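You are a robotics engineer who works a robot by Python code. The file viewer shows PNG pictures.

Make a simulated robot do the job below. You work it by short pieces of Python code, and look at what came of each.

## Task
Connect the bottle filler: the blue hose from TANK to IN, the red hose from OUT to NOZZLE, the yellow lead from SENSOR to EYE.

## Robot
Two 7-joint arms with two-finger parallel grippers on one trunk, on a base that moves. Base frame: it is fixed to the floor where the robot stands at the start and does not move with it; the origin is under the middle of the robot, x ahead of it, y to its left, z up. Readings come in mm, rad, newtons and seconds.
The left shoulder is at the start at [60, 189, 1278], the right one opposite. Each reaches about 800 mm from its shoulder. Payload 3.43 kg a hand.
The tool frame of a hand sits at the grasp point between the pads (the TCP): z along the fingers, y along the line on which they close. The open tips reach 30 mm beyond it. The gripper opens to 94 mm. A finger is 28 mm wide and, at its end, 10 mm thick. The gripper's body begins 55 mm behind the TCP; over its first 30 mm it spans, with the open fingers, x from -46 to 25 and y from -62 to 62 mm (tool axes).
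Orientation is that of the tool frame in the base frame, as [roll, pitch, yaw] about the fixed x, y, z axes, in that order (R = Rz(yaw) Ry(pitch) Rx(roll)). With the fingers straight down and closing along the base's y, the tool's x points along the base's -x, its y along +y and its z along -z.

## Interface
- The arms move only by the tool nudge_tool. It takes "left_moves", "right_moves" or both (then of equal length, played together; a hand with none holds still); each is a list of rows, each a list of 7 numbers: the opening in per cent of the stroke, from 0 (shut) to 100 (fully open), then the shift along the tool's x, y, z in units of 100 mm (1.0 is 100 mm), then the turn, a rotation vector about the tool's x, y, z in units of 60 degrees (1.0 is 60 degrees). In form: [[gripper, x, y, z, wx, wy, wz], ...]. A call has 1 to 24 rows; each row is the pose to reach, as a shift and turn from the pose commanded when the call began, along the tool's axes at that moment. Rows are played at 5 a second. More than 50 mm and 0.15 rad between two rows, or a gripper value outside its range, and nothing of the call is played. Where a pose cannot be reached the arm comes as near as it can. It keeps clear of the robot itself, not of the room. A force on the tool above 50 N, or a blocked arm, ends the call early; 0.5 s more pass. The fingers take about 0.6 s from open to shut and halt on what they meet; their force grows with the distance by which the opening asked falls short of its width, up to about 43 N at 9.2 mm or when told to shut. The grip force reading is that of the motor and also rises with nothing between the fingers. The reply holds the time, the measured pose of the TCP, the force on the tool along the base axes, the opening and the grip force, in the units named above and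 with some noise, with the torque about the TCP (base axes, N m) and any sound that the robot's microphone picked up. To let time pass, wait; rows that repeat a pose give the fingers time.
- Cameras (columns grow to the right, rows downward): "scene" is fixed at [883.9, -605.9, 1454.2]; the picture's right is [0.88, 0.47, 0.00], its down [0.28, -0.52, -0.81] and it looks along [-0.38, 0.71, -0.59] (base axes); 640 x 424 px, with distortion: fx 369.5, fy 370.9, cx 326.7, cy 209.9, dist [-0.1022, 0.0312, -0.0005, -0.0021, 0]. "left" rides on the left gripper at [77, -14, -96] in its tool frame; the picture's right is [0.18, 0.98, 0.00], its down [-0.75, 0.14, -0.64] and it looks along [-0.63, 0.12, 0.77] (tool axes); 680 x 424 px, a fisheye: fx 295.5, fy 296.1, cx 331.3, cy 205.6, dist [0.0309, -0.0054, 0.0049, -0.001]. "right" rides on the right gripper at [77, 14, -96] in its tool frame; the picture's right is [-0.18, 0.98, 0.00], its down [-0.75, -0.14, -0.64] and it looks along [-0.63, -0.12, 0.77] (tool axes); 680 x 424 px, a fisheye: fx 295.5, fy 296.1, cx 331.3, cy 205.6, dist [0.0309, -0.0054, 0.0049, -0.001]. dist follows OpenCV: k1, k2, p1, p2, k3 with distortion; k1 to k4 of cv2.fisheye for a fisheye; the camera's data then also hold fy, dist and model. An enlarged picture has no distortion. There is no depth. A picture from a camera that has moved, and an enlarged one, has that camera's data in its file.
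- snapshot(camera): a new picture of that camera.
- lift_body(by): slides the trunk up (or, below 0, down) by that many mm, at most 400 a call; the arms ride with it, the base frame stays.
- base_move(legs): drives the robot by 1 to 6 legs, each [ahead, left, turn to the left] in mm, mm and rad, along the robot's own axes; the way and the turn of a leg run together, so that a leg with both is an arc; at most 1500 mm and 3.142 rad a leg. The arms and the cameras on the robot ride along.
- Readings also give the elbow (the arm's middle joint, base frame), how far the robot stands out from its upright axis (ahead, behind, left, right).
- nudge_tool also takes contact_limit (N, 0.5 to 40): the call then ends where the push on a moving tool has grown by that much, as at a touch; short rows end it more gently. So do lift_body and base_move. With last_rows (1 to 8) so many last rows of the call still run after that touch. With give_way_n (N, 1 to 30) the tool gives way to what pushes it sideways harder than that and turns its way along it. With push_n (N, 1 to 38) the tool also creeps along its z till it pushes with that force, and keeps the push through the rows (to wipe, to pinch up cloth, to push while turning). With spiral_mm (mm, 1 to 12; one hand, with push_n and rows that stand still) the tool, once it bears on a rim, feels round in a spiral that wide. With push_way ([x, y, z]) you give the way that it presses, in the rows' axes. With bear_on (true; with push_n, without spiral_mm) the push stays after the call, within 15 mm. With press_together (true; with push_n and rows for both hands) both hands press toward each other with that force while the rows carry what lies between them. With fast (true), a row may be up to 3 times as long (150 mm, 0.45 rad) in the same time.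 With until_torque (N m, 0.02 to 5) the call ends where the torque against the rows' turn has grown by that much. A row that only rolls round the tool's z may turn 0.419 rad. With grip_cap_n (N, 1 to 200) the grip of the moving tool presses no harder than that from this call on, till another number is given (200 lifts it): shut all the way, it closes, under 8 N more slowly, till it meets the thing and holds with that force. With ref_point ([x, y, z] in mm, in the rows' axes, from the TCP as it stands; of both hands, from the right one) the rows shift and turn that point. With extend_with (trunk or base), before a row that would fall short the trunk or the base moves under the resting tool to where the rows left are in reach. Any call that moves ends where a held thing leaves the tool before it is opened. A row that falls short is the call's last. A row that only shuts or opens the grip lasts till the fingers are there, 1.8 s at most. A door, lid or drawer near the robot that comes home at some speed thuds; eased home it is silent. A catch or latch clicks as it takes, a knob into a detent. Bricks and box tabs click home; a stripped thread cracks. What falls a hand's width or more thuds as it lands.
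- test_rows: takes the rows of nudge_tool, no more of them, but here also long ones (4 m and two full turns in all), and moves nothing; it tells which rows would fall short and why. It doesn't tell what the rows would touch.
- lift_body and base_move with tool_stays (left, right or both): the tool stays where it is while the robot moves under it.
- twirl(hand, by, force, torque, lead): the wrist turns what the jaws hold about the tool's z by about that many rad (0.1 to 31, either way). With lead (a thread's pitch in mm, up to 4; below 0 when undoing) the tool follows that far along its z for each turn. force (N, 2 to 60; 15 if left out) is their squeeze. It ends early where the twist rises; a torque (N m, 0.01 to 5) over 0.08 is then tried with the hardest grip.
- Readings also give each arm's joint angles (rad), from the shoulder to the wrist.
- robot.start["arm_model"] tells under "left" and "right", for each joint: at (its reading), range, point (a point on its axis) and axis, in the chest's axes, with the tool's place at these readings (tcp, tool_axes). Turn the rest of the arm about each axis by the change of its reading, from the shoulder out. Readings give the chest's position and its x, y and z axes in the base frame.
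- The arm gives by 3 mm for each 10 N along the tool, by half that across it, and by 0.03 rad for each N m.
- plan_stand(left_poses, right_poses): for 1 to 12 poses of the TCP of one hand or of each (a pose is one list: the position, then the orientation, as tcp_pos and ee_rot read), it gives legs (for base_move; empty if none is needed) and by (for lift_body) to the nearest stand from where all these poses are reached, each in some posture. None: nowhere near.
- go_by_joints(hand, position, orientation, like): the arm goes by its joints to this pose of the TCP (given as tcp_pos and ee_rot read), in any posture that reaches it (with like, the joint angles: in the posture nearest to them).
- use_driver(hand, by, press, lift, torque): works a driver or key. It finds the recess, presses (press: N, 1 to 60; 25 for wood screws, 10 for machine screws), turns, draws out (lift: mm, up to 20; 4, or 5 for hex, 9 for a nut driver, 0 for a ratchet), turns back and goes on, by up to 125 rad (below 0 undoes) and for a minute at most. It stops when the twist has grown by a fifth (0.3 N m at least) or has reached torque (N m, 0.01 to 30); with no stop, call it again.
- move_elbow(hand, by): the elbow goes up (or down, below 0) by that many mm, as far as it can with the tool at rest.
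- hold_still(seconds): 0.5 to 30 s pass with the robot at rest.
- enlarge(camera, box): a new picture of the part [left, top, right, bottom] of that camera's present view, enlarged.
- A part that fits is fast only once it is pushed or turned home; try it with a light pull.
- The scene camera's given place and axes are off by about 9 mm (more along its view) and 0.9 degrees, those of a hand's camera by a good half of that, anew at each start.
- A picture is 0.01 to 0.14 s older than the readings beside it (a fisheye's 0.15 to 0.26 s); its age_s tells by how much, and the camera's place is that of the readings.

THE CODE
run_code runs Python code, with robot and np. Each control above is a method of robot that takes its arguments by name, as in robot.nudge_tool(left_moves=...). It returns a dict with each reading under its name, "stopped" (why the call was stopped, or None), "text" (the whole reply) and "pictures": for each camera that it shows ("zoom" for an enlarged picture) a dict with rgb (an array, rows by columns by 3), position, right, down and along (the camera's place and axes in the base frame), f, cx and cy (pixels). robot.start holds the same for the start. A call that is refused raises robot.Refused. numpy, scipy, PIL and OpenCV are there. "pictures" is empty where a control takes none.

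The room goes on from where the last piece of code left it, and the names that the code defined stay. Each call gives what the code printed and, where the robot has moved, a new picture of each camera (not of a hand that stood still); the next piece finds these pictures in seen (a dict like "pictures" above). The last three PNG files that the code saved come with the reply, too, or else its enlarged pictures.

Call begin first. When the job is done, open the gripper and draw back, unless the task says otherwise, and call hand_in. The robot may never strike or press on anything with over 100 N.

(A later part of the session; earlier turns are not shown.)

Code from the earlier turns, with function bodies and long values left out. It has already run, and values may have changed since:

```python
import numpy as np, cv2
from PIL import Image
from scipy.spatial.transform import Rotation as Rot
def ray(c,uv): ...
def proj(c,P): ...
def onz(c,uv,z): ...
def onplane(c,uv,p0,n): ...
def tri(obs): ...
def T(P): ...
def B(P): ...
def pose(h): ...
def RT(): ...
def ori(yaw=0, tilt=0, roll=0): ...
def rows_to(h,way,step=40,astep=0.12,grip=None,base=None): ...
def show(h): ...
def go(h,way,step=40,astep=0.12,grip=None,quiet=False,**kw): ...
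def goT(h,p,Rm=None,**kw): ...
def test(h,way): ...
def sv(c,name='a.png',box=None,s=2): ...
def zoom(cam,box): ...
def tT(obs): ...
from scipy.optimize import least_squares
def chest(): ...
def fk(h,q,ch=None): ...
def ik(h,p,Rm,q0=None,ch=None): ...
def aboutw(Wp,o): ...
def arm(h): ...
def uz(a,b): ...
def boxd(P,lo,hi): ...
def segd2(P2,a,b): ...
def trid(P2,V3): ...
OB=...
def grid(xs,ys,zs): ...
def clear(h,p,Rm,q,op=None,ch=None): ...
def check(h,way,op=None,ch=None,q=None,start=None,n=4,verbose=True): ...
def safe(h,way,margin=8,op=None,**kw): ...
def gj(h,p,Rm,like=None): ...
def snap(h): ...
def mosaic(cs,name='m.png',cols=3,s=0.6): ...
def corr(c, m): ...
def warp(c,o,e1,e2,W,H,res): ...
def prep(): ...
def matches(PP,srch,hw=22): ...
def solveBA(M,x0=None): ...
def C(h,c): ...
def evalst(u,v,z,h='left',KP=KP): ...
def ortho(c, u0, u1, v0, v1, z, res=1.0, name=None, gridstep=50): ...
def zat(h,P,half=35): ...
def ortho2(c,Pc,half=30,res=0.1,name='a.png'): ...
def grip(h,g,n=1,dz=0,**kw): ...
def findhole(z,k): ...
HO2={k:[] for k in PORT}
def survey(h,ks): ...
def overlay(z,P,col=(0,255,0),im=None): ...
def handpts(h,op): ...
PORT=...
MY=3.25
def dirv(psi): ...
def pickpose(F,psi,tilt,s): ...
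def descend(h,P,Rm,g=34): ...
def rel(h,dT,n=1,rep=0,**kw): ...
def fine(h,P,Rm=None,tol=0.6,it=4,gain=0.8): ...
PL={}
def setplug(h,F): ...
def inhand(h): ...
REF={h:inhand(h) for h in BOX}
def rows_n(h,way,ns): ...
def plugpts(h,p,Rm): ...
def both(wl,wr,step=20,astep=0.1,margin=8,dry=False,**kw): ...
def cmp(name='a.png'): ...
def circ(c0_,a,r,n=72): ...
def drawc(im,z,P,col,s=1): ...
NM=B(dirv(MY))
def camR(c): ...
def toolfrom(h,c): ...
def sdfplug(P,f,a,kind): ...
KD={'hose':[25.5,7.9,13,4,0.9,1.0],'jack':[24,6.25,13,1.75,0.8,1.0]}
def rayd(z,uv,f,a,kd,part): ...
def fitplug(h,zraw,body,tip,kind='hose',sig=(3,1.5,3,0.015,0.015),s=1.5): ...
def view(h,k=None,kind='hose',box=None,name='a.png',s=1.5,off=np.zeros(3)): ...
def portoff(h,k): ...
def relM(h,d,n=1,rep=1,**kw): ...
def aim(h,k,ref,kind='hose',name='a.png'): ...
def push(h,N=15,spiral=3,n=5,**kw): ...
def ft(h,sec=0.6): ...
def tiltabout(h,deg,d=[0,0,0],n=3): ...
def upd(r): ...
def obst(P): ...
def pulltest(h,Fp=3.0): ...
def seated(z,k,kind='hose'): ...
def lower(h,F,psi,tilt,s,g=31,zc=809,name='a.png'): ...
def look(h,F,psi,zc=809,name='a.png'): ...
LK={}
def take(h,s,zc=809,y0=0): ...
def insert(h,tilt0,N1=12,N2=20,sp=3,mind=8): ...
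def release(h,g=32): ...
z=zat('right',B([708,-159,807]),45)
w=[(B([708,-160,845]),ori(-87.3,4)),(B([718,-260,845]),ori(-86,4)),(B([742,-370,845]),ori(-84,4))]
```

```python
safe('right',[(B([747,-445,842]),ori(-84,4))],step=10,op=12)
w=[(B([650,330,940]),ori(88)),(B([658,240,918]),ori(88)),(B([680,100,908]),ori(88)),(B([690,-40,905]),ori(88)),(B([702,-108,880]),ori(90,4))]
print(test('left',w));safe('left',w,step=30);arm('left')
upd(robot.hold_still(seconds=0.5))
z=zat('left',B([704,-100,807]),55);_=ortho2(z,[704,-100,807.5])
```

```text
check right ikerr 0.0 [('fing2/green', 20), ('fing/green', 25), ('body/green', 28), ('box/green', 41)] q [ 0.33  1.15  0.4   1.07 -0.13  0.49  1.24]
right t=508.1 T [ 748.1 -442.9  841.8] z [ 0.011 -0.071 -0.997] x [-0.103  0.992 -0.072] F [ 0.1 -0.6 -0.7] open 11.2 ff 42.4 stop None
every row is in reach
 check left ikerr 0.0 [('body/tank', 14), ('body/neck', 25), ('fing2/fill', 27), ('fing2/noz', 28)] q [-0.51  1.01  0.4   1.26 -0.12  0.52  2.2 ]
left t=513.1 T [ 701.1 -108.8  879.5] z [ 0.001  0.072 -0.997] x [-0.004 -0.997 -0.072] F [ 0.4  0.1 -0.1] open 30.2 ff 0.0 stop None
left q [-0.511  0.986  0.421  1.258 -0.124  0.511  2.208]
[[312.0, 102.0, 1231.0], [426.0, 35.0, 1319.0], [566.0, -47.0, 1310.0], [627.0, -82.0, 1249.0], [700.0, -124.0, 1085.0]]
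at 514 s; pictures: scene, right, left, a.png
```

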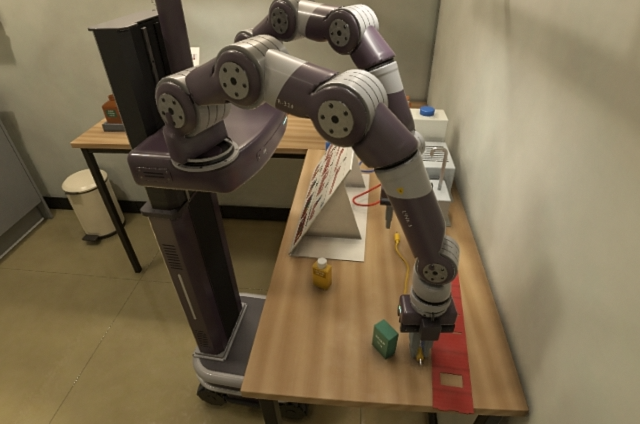

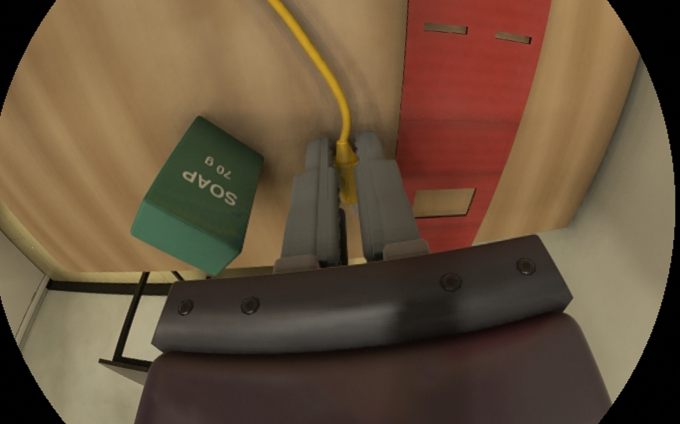

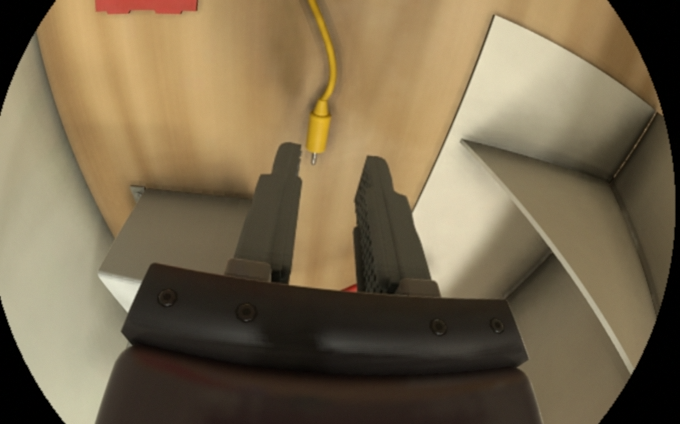

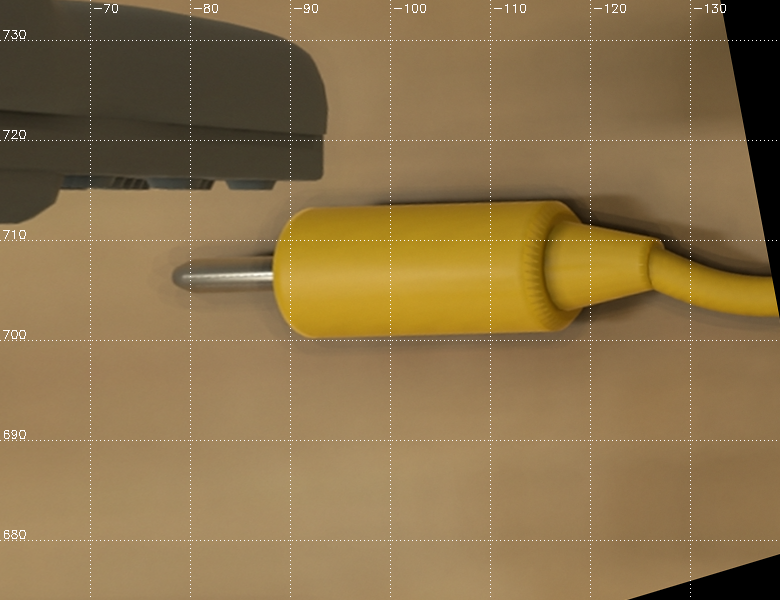

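```python
LK['left']=lower('left',[706.6,-91.6],91.7,4,21,g=28,zc=807.5)
```

```text
check left ikerr 0.0 [('box/noz', 41), ('body/noz', 57), ('body/support', 59), ('fore/sign', 62)] q [-0.51  1.12  0.4   1.15 -0.12  0.51  2.23]
left t=514.8 T [ 708.1 -111.4  842.8] z [-0.001  0.069 -0.998] x [ 0.033 -0.997 -0.069] F [ 0.2 -0.3  0.2] open 26.4 ff 0.0 stop None
    [ 707.1 -113.5  839.1]
left t=515.2 T [ 707.1 -113.5  839.1] z [-0.001  0.069 -0.998] x [ 0.033 -0.997 -0.069] F [ 0.6 -0.2  0.1] open 26.4 ff 0.0 stop None
left t=518.6 T [ 706.4 -113.1  831.2] z [-0.001  0.069 -0.998] x [ 0.033 -0.997 -0.069] F [ 0.2 -0.5  0.6] open 26.4 ff 0.2 stop None
stopped in row 12 (left hand): the force on the tool changed by as much as was asked; the commanded pose now lies on the row's line, as far along as the tool got
at 519 s; pictures: scene, left, a.png
```

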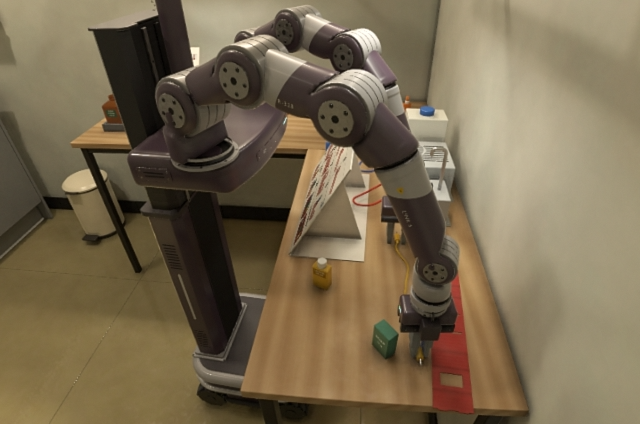

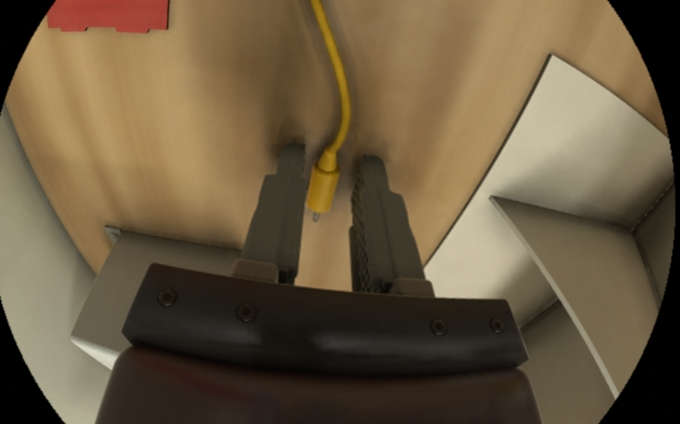

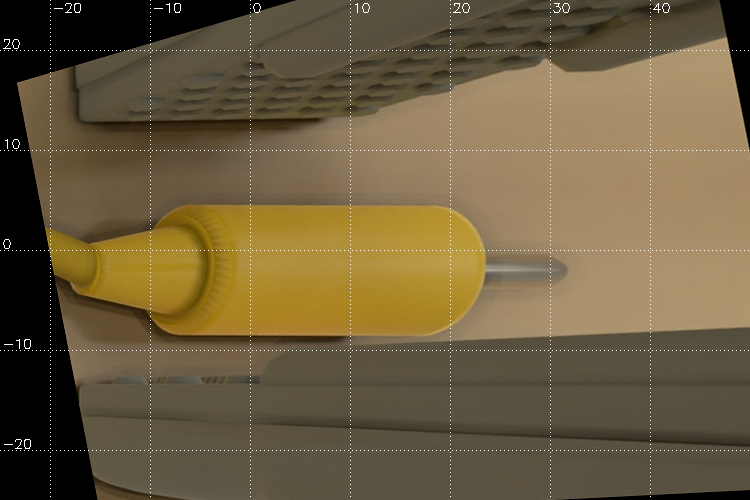

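```python
rel('left',[0,0,3]);rel('left',[2,-2.6,0],rep=1);show('left')
r=rel('left',[0,0,-7],n=8,contact_limit=2.5);upd(robot.hold_still(seconds=0.5));show('left')
LK['left']=look('left',None,None,807.5)
```

```text
left t=519.9 T [ 708.7 -115.6  834. ] z [ 0.     0.069 -0.998] x [ 0.032 -0.997 -0.069] F [-0.6  0.6  0.3] open 26.4 ff 0.0 stop None
left t=522.2 T [ 708.1 -115.5  830.5] z [ 0.     0.069 -0.998] x [ 0.032 -0.997 -0.069] F [ 0.3  0.1 -0.6] open 26.4 ff 0.0 stop None
at 522 s; pictures: scene, a.png
```

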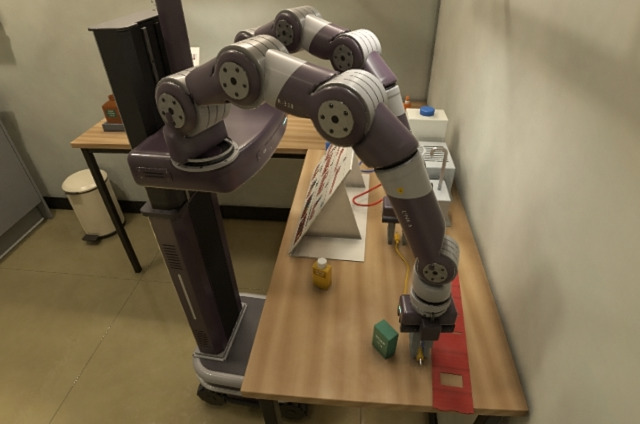

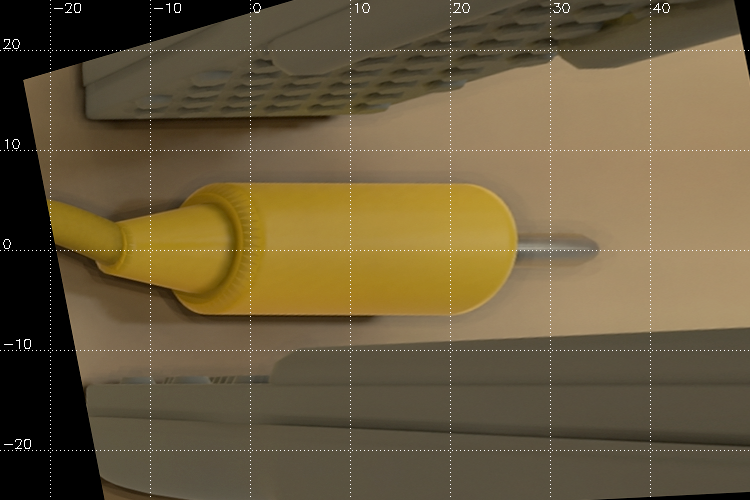

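```python
take('left',21,zc=807.5,y0=0.7);REF['right']=inhand('right')
print(np.linalg.norm(plugpts('left',*pose('left'))[0]-plugpts('right',*pose('right'))[0]))
both([([708,-117,865],(91.7,4)),([700,-112,925],(80,2))],[([748,-440,870],(-84,4)),([742,-422,930],(-78,2))],step=12)
both([([690,-60,925],(68,0))],[([695,-362,930],(-68,0))],step=12,astep=0.07)
upd(robot.hold_still(seconds=0.5));cmp()
```

```text
left t=523.3 T [ 708.3 -115.5  830.6] z [-0.002  0.069 -0.998] x [ 0.032 -0.997 -0.069] F [-0.7  0.5  0.7] open 11.6 ff 42.7 stop None
(array([-19.211,   0.7  ,  25.912]), array([-0.997,  0.   ,  0.071]))
302.774405810392
  rear gap 298 tips [706. -83. 840.] [ 751. -474.  846.]
  rear gap 284 tips [705. -79. 899.] [ 748. -454.  905.]
 check left ikerr 0.0 [('box/noz', 46), ('body/support', 61), ('body/noz', 62)] q [-0.5   0.85  0.42  1.35 -0.06  0.53  1.97]
 check right ikerr 0.0 [('fing2/green', 21), ('fing/green', 24), ('body/green', 42)] q [ 0.29  0.86  0.42  1.29 -0.06  0.55  1.1 ]
every row is in reach
left t=526.3 T [ 700.3 -111.3  926.4] z [ 0.008  0.039 -0.999] x [-0.173 -0.984 -0.04 ] F [ 0.2 -0.3 -0.2] open 11.6 ff 43.1 stop None
right t=526.3 T [ 739.3 -420.9  930.9] z [ 0.008 -0.035 -0.999] x [-0.207  0.978 -0.036] F [-0.9 -0.1 -0.1] open 11.2 ff 43.3 stop None
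  rear gap 273 tips [701. -30. 898.] [ 707. -392.  904.]
 check left ikerr 0.0 [('fing/noz', 41), ('fing2/noz', 53), ('box/neck', 55)] q [-0.39  0.76  0.49  1.48  0.    0.42  1.59]
 check right ikerr 0.0 [('fing/green', 35), ('fing2/green', 64), ('upper/lamp', 76)] q [ 0.2   0.7   0.54  1.51 -0.01  0.4   0.97]
every row is in reach
left t=528.3 T [690.  -59.5 924.4] z [-0.    -0.005 -1.   ] x [-0.373 -0.928  0.005] F [-0.4 -0.3 -0.5] open 11.6 ff 42.4 stop None
right t=528.3 T [ 695.6 -363.5  930.9] z [-0.001  0.004 -1.   ] x [-0.372  0.928  0.004] F [ 0.1 -0.5 -0.3] open 11.2 ff 42.9 stop None
at 529 s; pictures: scene, right, left, a.png
```

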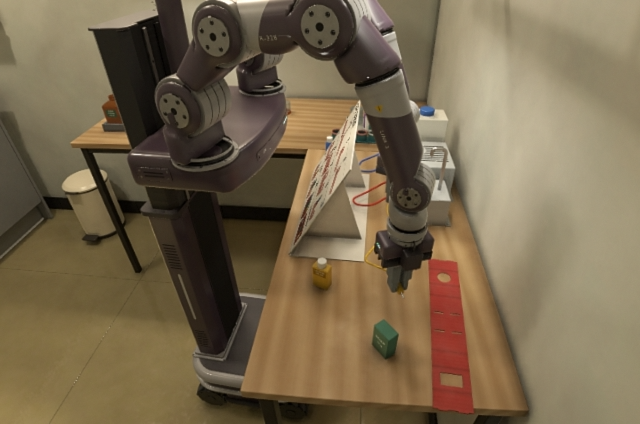

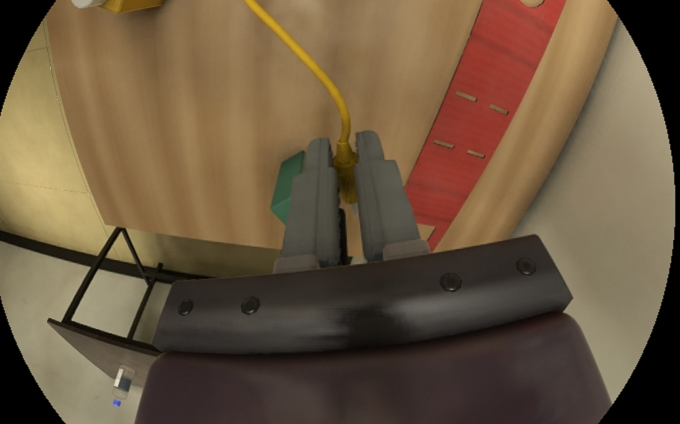

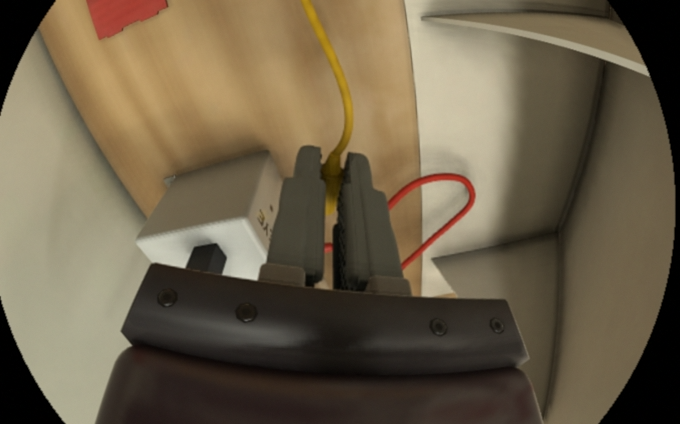

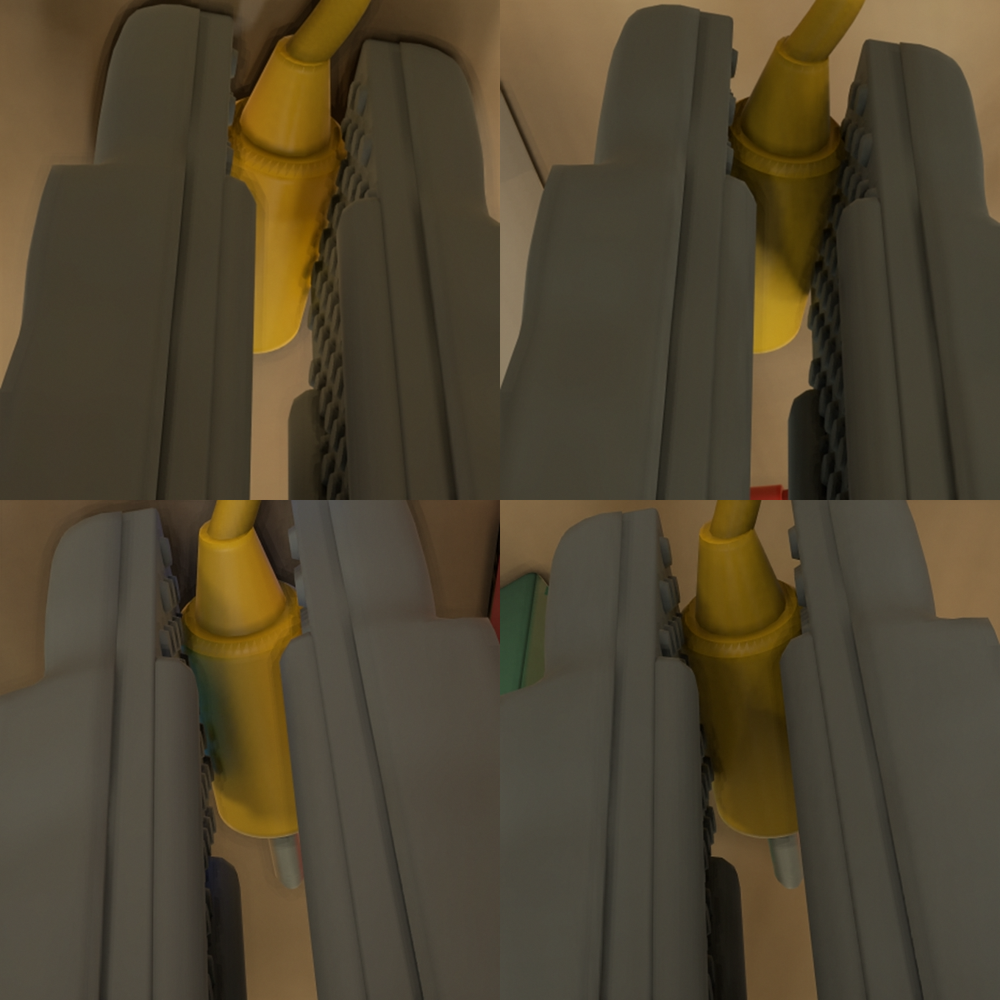

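```python
both([([692,60,925],(66,0)),([686,168,922],(64,0))],[([702,-244,930],(-68,0)),([704,-134,925],(-68,0))],step=14)
both([([686,170,897],(45,0)),([689,170,885],(15,3)),([691,169,874],(MY,4))],[([704,-118,915],(-68,0)),([704,-100,905],(-68,0)),([704,-92,900],(-68,0))],step=8,astep=0.07)
arm('left');upd(robot.hold_still(seconds=0.5))
zr=view('left','SENSOR',kind='jack')
```

```text
rear gap 276 tips [704.  90. 898.] [ 714. -274.  904.]
  rear gap 275 tips [699. 197. 895.] [ 716. -164.  899.]
 check left ikerr 0.0 [('body/neck', 18), ('fing2/fill', 23), ('fing/fill', 27)] q [0.19 0.68 0.55 1.59 0.01 0.32 0.94]
 check right ikerr 0.0 [('fing/green', 64), ('body/sign', 65), ('upper/lamp', 73)] q [-0.36  0.77  0.5   1.41 -0.01  0.46  1.53]
every row is in reach
left t=533.3 T [686.  167.9 921.2] z [-0.001  0.    -1.   ] x [-0.437 -0.899  0.   ] F [ 0.8  0.1 -0.4] open 11.6 ff 42.9 stop None
right t=533.3 T [ 706.4 -132.3  923.7] z [ 0.003 -0.002 -1.   ] x [-0.377  0.926 -0.003] F [ 0.9 -0.2  0.4] open 11.2 ff 43.0 stop None
  rear gap 265 tips [708. 193. 870.] [ 716. -148.  889.]
  rear gap 255 tips [721. 179. 860.] [ 716. -130.  879.]
  rear gap 249 tips [725. 172. 849.] [ 716. -122.  874.]
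 check left ikerr 0.0 [('cam/support', 14), ('box/fill', 15), ('fing2/fill', 22)] q [ 0.19  0.79  0.61  1.51  0.06  0.16 -0.17]
 check right ikerr 0.0 [('fing2/noz', 47), ('body/eye', 49), ('fing/noz', 50)] q [-0.44  0.88  0.48  1.31 -0.    0.47  1.61]
every row is in reach
left t=537.2 T [691.4 170.6 872.8] z [ 0.071  0.001 -0.997] x [-0.996 -0.057 -0.071] F [-0.8  0.2  0. ] open 11.6 ff 43.0 stop None
right t=537.2 T [702.3 -92.3 900. ] z [-0.001 -0.006 -1.   ] x [-0.378  0.926 -0.005] F [ 0.3  0.1 -0.2] open 11.2 ff 42.2 stop None
left q [ 0.188  0.789  0.614  1.513  0.063  0.154 -0.175]
[[312.0, 105.0, 1230.0], [423.0, 124.0, 1342.0], [583.0, 152.0, 1334.0], [635.0, 161.0, 1257.0], [676.0, 168.0, 1078.0]]
axis [0.998 0.057 0.   ] tip-port (along,left,up) [-10.2   0.7  -1.4]
at 538 s; pictures: scene, right, left, a.png
```

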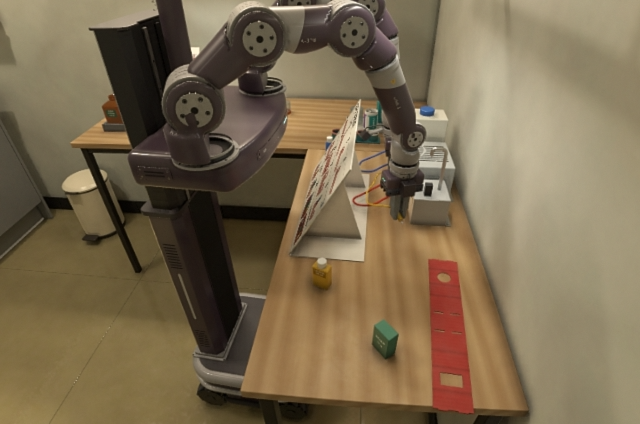

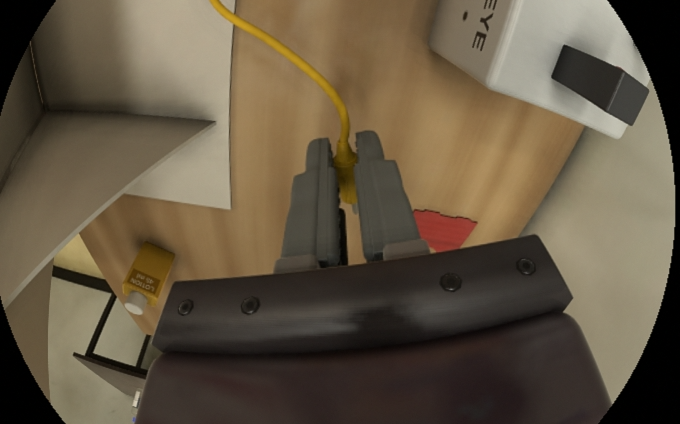

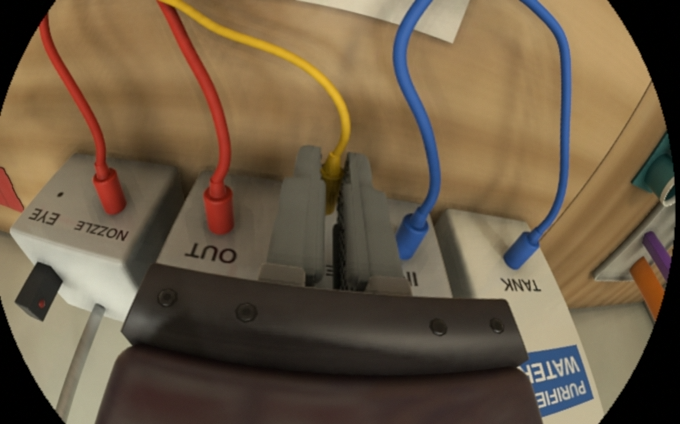

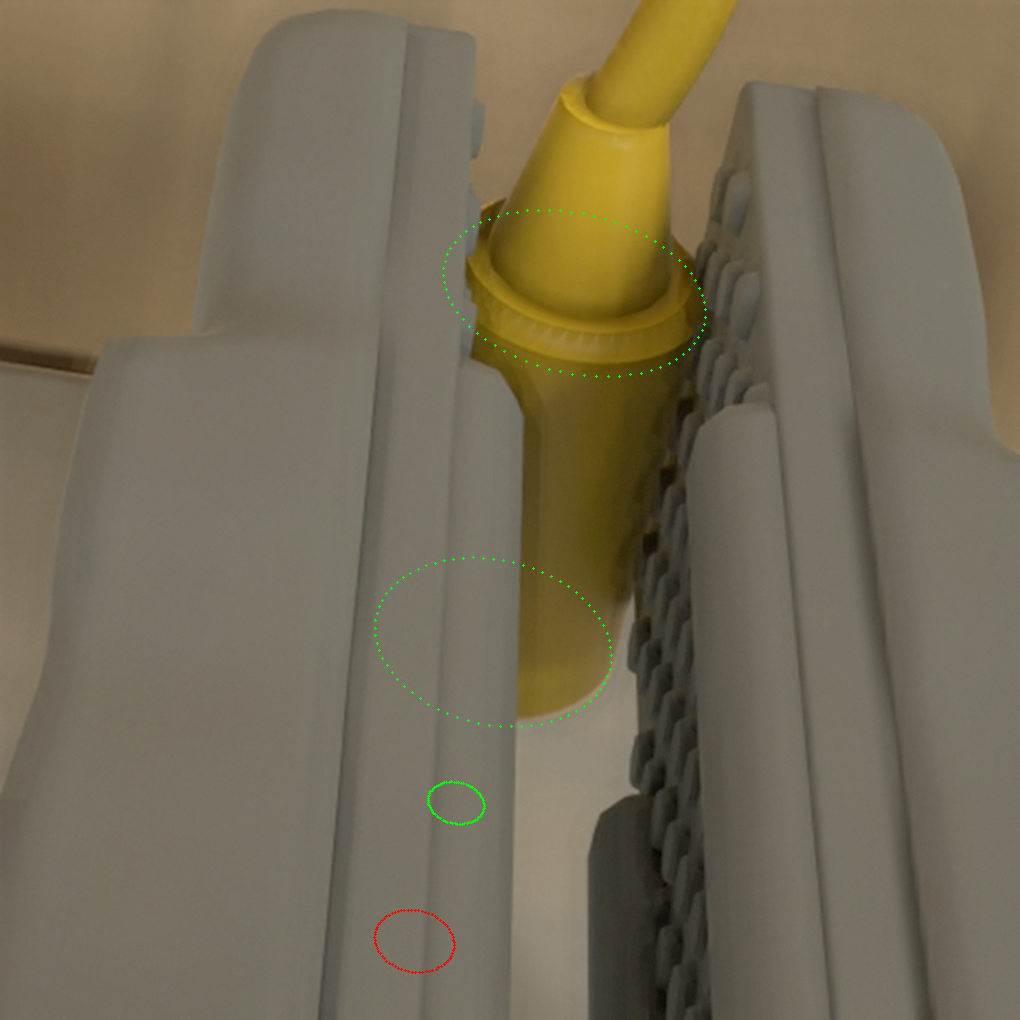

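```python
def fitplug2(h,zraw,body,kind,sig=(1.0,1.0,1.0,0.008,0.005),s=1.5):
    z=C(h,zraw);p,Rm=toolfrom(h,zraw);f0,a0=PL[h];body=(np.array(body,float)-(s-1)/2)/s
    def mk(x): return f0+x[:3],Rot.from_rotvec([0,x[3],x[4]]).apply(a0)
    def fn(x):
        f,a=mk(x);return np.r_[rayd(z,body,p+Rm@f,Rm@a,KD[kind],0)/0.12,x/np.array(sig)]
    so=least_squares(fn,np.zeros(5),x_scale=sig,jac='3-point');print('dx',so.x,'res',(so.fun[:-5]*0.12).round(2));return mk(so.x)
PL['left']=fitplug2('left',zr,[(483,208),(503,198),(674,235),(694,260),(632,598),(620,640),(606,682),(580,706),(548,718),(520,719)],'jack');print(PL['left'])
LV=B(dirv(MY+90))
def panel(z,P0,name=None):
    im,_=warp(z,P0+25*LV+np.array([0,0,30.]),-LV,np.array([0,0,-1.]),600,480,1/12.);im=(255*(im/255.)**0.7).astype(np.uint8)
    for a in range(-20,21,5): im[::5,300-a*12]=(0,255,0);cv2.putText(im,str(a),(302-a*12,12),0,0.4,(255,255,255),1)
    for b in range(-5,30,5): im[360-b*12,::5]=(0,255,0);cv2.putText(im,str(b),(2,358-b*12),0,0.4,(255,255,255),1)
    return im
z0,uv0=HO2['SENSOR'][0];PREF=panel(z0,onplane(z0,uv0,B(PORT['SENSOR']),NM))
def aimS():
    upd(robot.hold_still(seconds=0.5))
    zraw=robot.enlarge(camera='left',box=[285,200,375,290])['pictures']['zoom'];p,Rm=toolfrom('left',zraw);f,a=PL['left']
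    e=Rot.from_euler('z',-MY,degrees=True).apply(T(p+Rm@(f+13*a))-PORT['SENSOR']);print('tip-port by pose',e.round(1))
    Image.fromarray(np.hstack([PREF,panel(C('left',zraw),B(PORT['SENSOR']))])).save('a.png');return e
relM('left',[6,-0.6,1.2],n=3);show('left')
e=aimS()
```

```text
dx [ 1.293 -0.061 -0.923 -0.004 -0.001] res [ 0.    0.11  0.08 -0.05 -0.03 -0.06  0.05  0.1   0.08 -0.05]
(array([-17.918,   0.639,  24.989]), array([-0.998,  0.001,  0.067]))
left t=538.5 T [696.5 168.4 875.3] z [ 0.068  0.002 -0.998] x [-0.996 -0.058 -0.068] F [ 0.5 -0.8  0.5] open 11.6 ff 43.0 stop None
tip-port by pose [-5.5 -0.7  0.8]
at 539 s; pictures: scene, left, a.png
```

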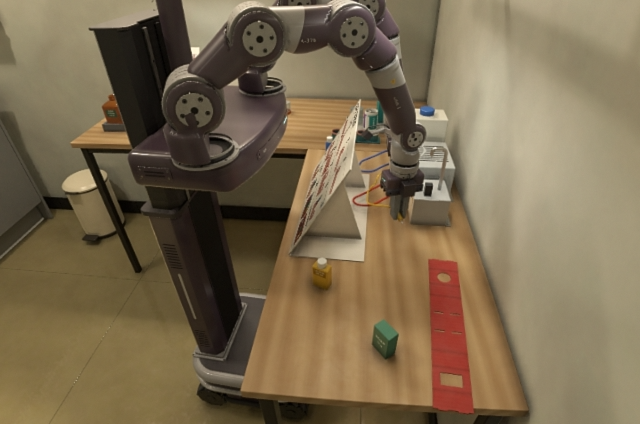

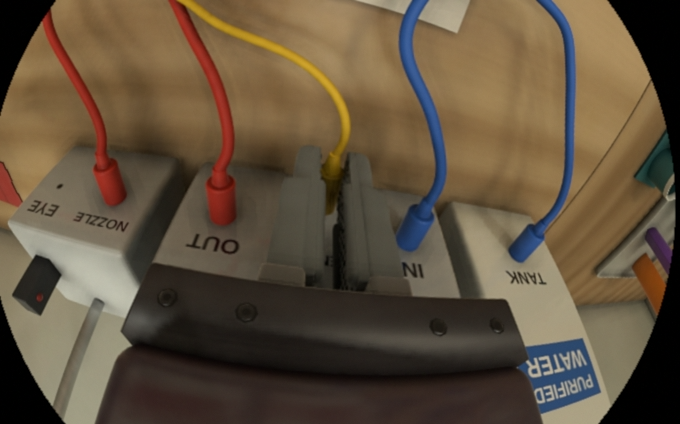

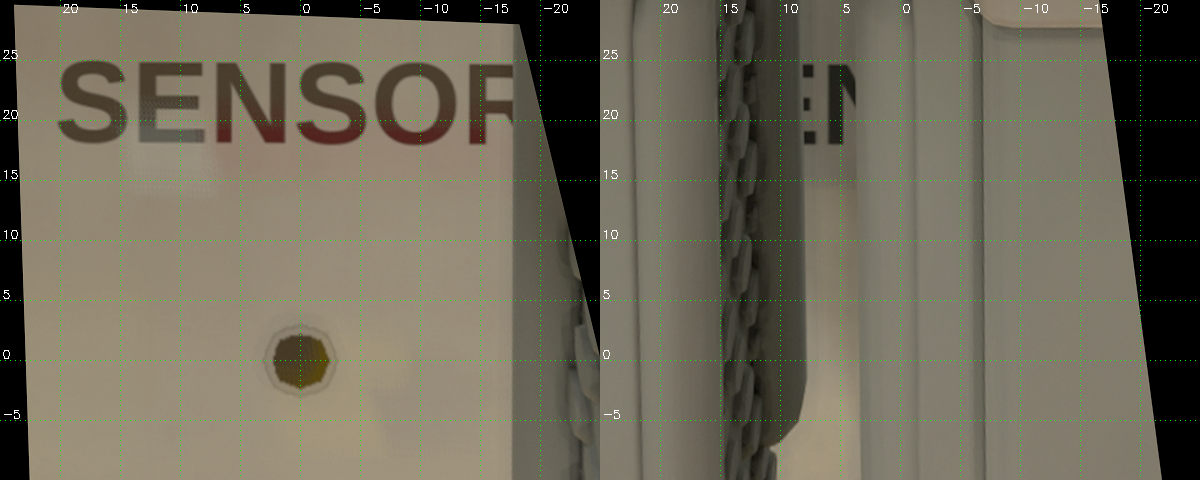

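```python
relM('left',[3,0,-0.7],n=2);show('left')
e=aimS()
```

```text
left t=539.8 T [701.2 169.2 874.5] z [ 0.07   0.003 -0.998] x [-0.996 -0.057 -0.07 ] F [-0.2  0.1 -0.4] open 11.6 ff 42.8 stop None
tip-port by pose [-0.9 -0.1  0.4]
at 540 s; pictures: scene, a.png
```

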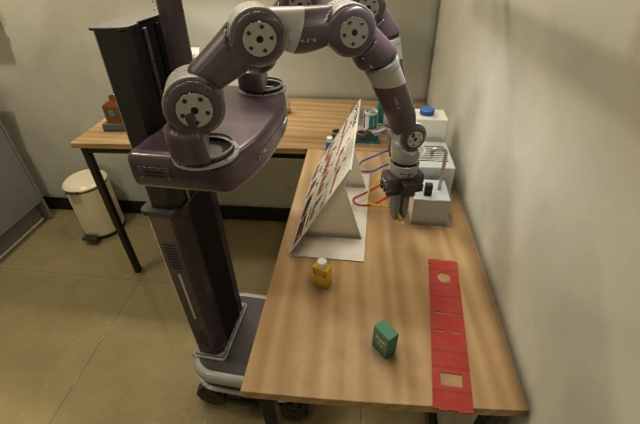

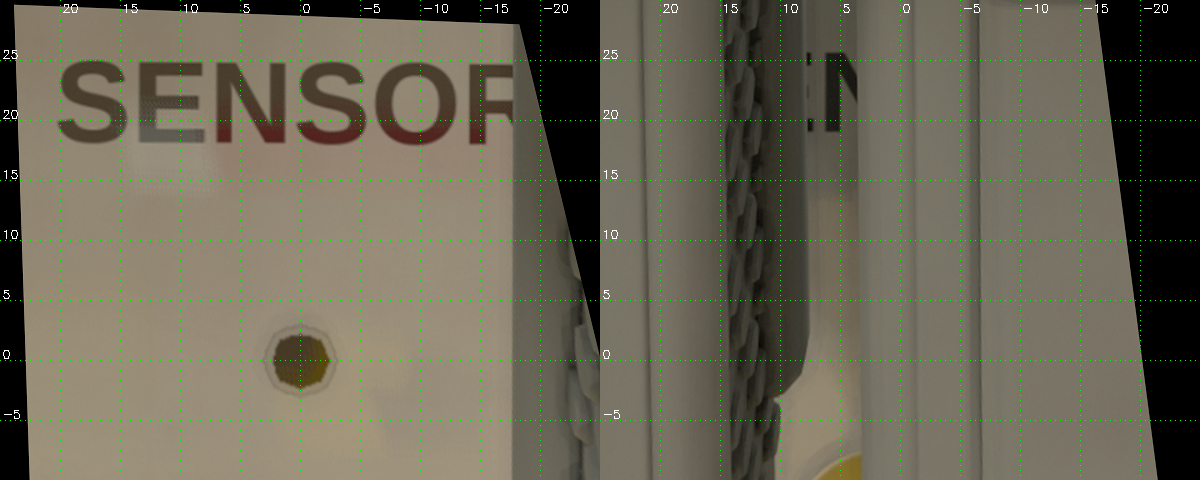

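```python
P0=pose('left')[0]
r=push('left',10,spiral=3);ft('left')
zr=view('left','SENSOR',kind='jack')
```

```text
>> 545.1 heard: snap
left joints allow a turn about the tool's z of: [2.793, -3.142]
the left tool went since the first touch: [5.9, 2.9, 1.2]
heard: snap
stops so far: 5
stopped in row 5 (left hand): it sank and bears again, or is held from two sides; the commanded pose is now the measured one
left t=545.1 T [716.9 169.7 874.6] z [ 0.026 -0.011 -1.   ] x [-0.998 -0.053 -0.025] F [-1.8  1.   0.1] open 11.6 ff 42.7 stop stopped in row 5 (left hand): it sank and bears again, or is held from two sides; the commanded pose is now the measured one
moved [15.9 -0.4  0.2] torque [0.044 0.005 0.06 ]
  F [-0.8  1.2  0.6] M [ 0.06 -0.01 -0.04] P [716.9 169.7 874.6] tilt 1.4 []
axis [ 0.998  0.052 -0.041] tip-port (along,left,up) [11.8  0.4  0.4]
at 546 s; pictures: scene, left, a.png
```

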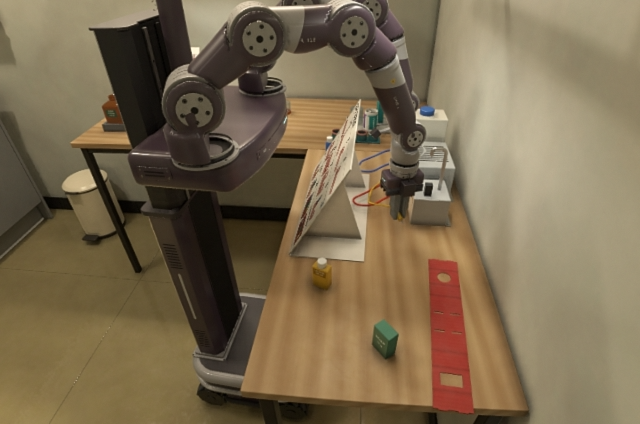

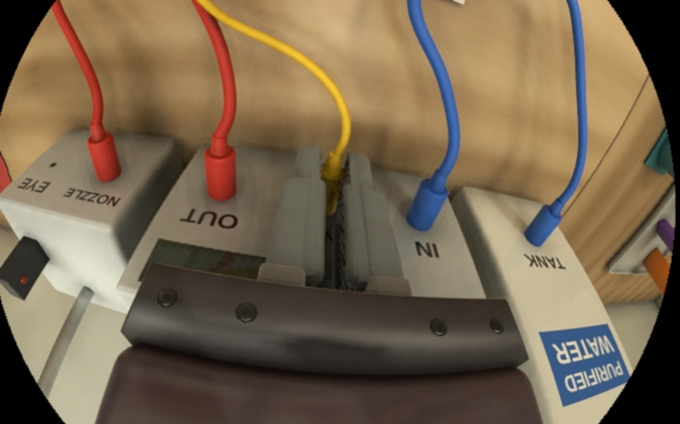

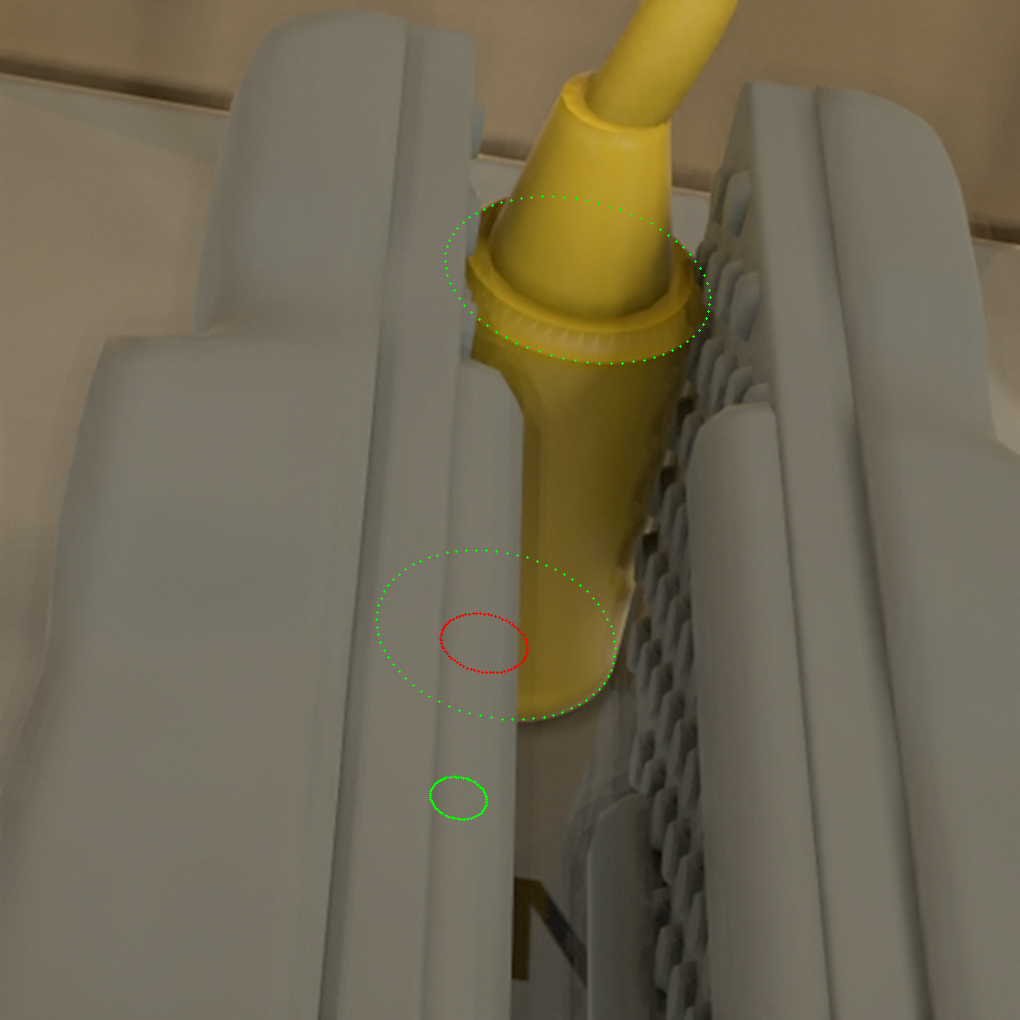

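```python
tiltabout('left',2.5);ft('left')
r=push('left',12,spiral=0,n=6);ft('left')
ok=pulltest('left',Fp=1.8)
zr=view('left','SENSOR',kind='jack')
```

```text
None []
  F [0.3 2.3 0.4] M [0.02 0.   0.05] P [715.5 169.3 873.7] tilt 3.7 []
left joints allow a turn about the tool's z of: [2.793, -3.142]
stops so far: 5
left t=548.6 T [716.1 169.3 874. ] z [ 0.053 -0.007 -0.999] x [-0.997 -0.053 -0.053] F [-13.2   1.3   4.6] open 11.6 ff 43.0 stop None
moved [ 0.5 -0.   0.3] torque [ 0.043  0.176 -0.03 ]
  F [-12.8   1.9   3.5] M [0.05 0.17 0.02] P [716.1 169.3 874. ] tilt 3.0 []
  F [-12.9   2.3   3.4] M [0.06 0.19 0.02] P [716.1 169.3 874. ] tilt 3.0 []
  F [-10.4   1.9   2.8] M [0.02 0.17 0.03] P [716.1 169.3 874. ] tilt 3.1 []
  F [-6.2 -0.3  2.1] M [-0.04  0.13 -0.03] P [715.9 169.5 873.9] tilt 3.3 []
  F [-2.1 -1.7  0.4] M [-0.01  0.09 -0.04] P [715.8 169.5 873.7] tilt 3.7 []
  F [-2.9  0.5 -2.3] M [ 0.03  0.1  -0.02] P [715.9 169.4 873.7] tilt 3.7 []
  F [-1.6  1.3 -0.3] M [0.04 0.01 0.01] P [715.8 169.4 873.6] tilt 3.8 []
  F [-0.6  1.   0. ] M [0.04 0.01 0.04] P [715.8 169.4 873.6] tilt 3.8 []
  F [ 2.2 -1.  -0.2] M [-0.01 -0.02 -0.03] P [715.7 169.4 873.6] tilt 3.9 []
held 2.1656245187189294 moved 0.6
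axis [0.999 0.052 0.003] tip-port (along,left,up) [13.   0.3  0.4]
at 558 s; pictures: scene, a.png
```

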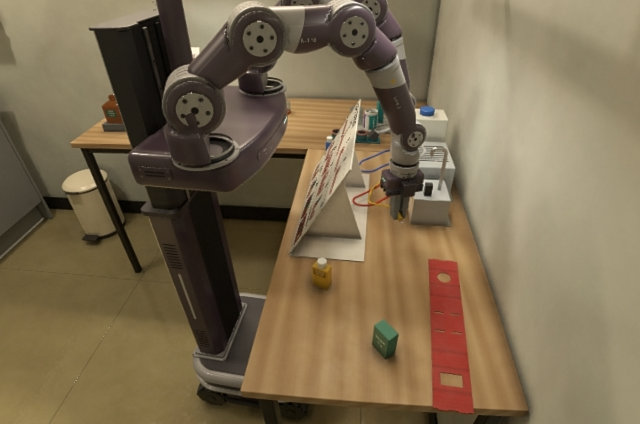

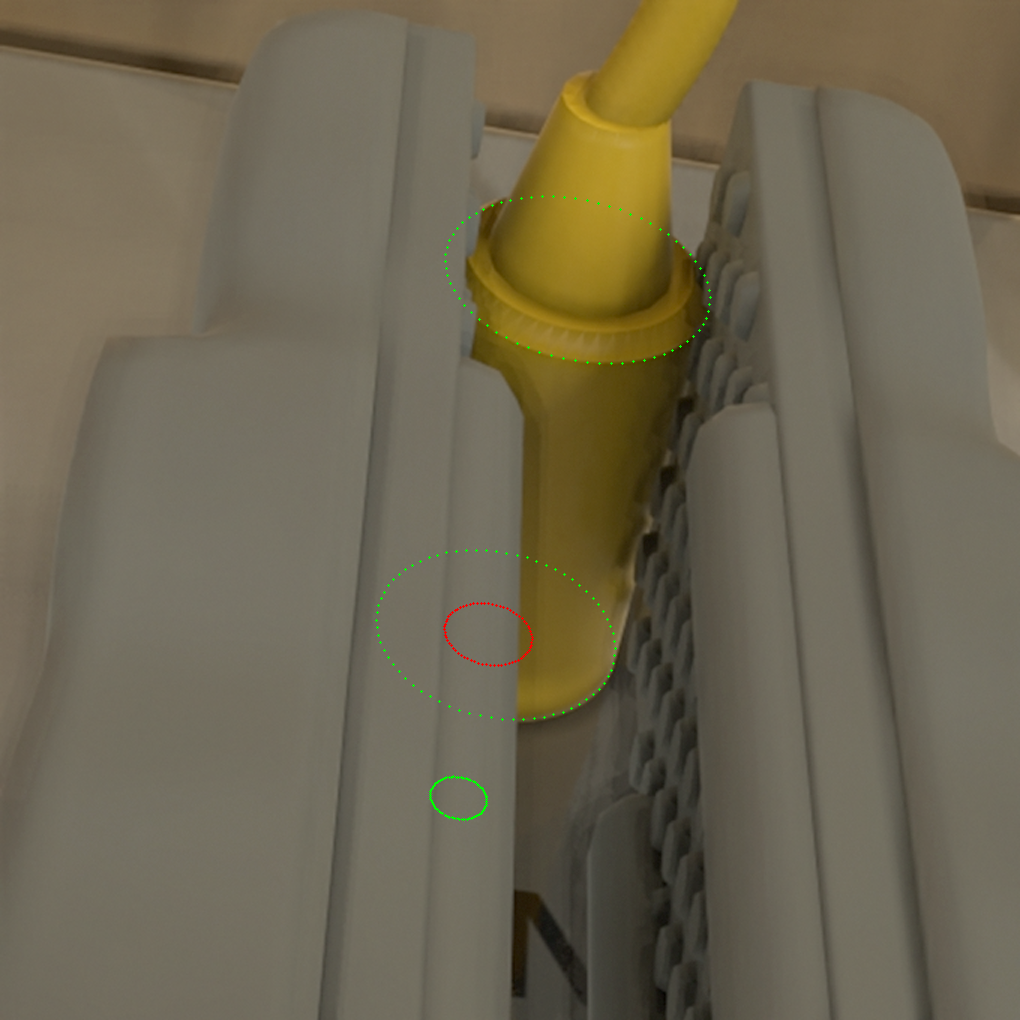

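```python
release('left',28)
safe('left',[(B([697,169,897]),ori(MY,2)),(B([684,175,903]),ori(45)),(B([672,195,908]),ori(80))],step=20,astep=0.1)
safe('left',[(B([656,255,920]),ori(88)),(B([650,330,940]),ori(88)),(B([635,390,985]),ori(85))],step=25)
w=[(B([700,-50,900]),ori(-45)),(B([700,-18,893]),ori(-12,2)),(B([702,-11,874]),ori(MY,4))]
print(test('right',w));safe('right',w[:1],op=12,step=10,astep=0.06);safe('right',w[1:],op=12,step=8,astep=0.06);arm('right')
upd(robot.hold_still(seconds=0.5))
zr=view('right','EYE',kind='jack')
```

```text
F [ 2.3 -0.1 -0.6] M [-0.04 -0.07 -0.01] P [715.7 169.4 873.5] tilt 3.9 []
left t=559.4 T [713.6 170.4 874.7] z [ 0.069 -0.009 -0.998] x [-0.996 -0.051 -0.068] F [ 0.1 -0.7  0.2] open 26.4 ff 0.0 stop None
left t=560.3 T [705.7 169.1 884.9] z [ 0.069 -0.008 -0.998] x [-0.996 -0.051 -0.069] F [-0.8 -0.2 -0.2] open 26.4 ff 0.0 stop None
 check left ikerr 0.0 [('fing2/fill', 21), ('fing/fill', 22), ('cam/support', 30), ('cam/sign', 35)] q [0.26 0.69 0.59 1.58 0.   0.28 1.15]
left t=563.9 T [670.8 196.5 908.3] z [-0.003 -0.003 -1.   ] x [-0.17  -0.985  0.003] F [ 0.3 -0.3 -1.1] open 26.4 ff 0.1 stop None
 check left ikerr 0.0 [('body/tank', 14), ('body/sign', 34), ('fing2/fill', 36), ('box/tank', 37)] q [0.74 0.66 0.43 1.47 0.   0.58 0.76]
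left t=566.6 T [636.4 389.4 985. ] z [ 0.008 -0.001 -1.   ] x [-0.087 -0.996  0.   ] F [-0.6  0.   0. ] open 26.4 ff 0.0 stop None
every row is in reach
 check right ikerr 0.0 [('fing2/noz', 27), ('fing/noz', 29), ('body/neck', 35), ('body/eye', 38)] q [-0.53  0.92  0.45  1.25 -0.    0.52  1.3 ]
right t=568.9 T [699.5 -50.  900.5] z [-0.001 -0.001 -1.   ] x [-0.708  0.707  0.   ] F [-0.5 -0.  -0.3] open 11.2 ff 42.9 stop None
 check right ikerr 0.0 [('body/neck', 25), ('fing2/noz', 26), ('fing/noz', 26), ('box/neck', 26)] q [-0.61  1.03  0.43  1.16 -0.08  0.46  0.61]
right t=572.4 T [700.8 -11.8 873. ] z [ 0.068  0.01  -0.998] x [-0.996 -0.058 -0.069] F [ 0.6 -0.2  0.2] open 11.2 ff 43.5 stop None
right q [-0.609  1.016  0.442  1.171 -0.073  0.45   0.599]
[[305.0, -271.0, 1231.0], [417.0, -196.0, 1314.0], [551.0, -106.0, 1298.0], [612.0, -66.0, 1239.0], [687.0, -15.0, 1079.0]]
axis [0.998 0.056 0.003] tip-port (along,left,up) [-10.   -0.9   0.2]
at 573 s; pictures: scene, right, left, a.png
```

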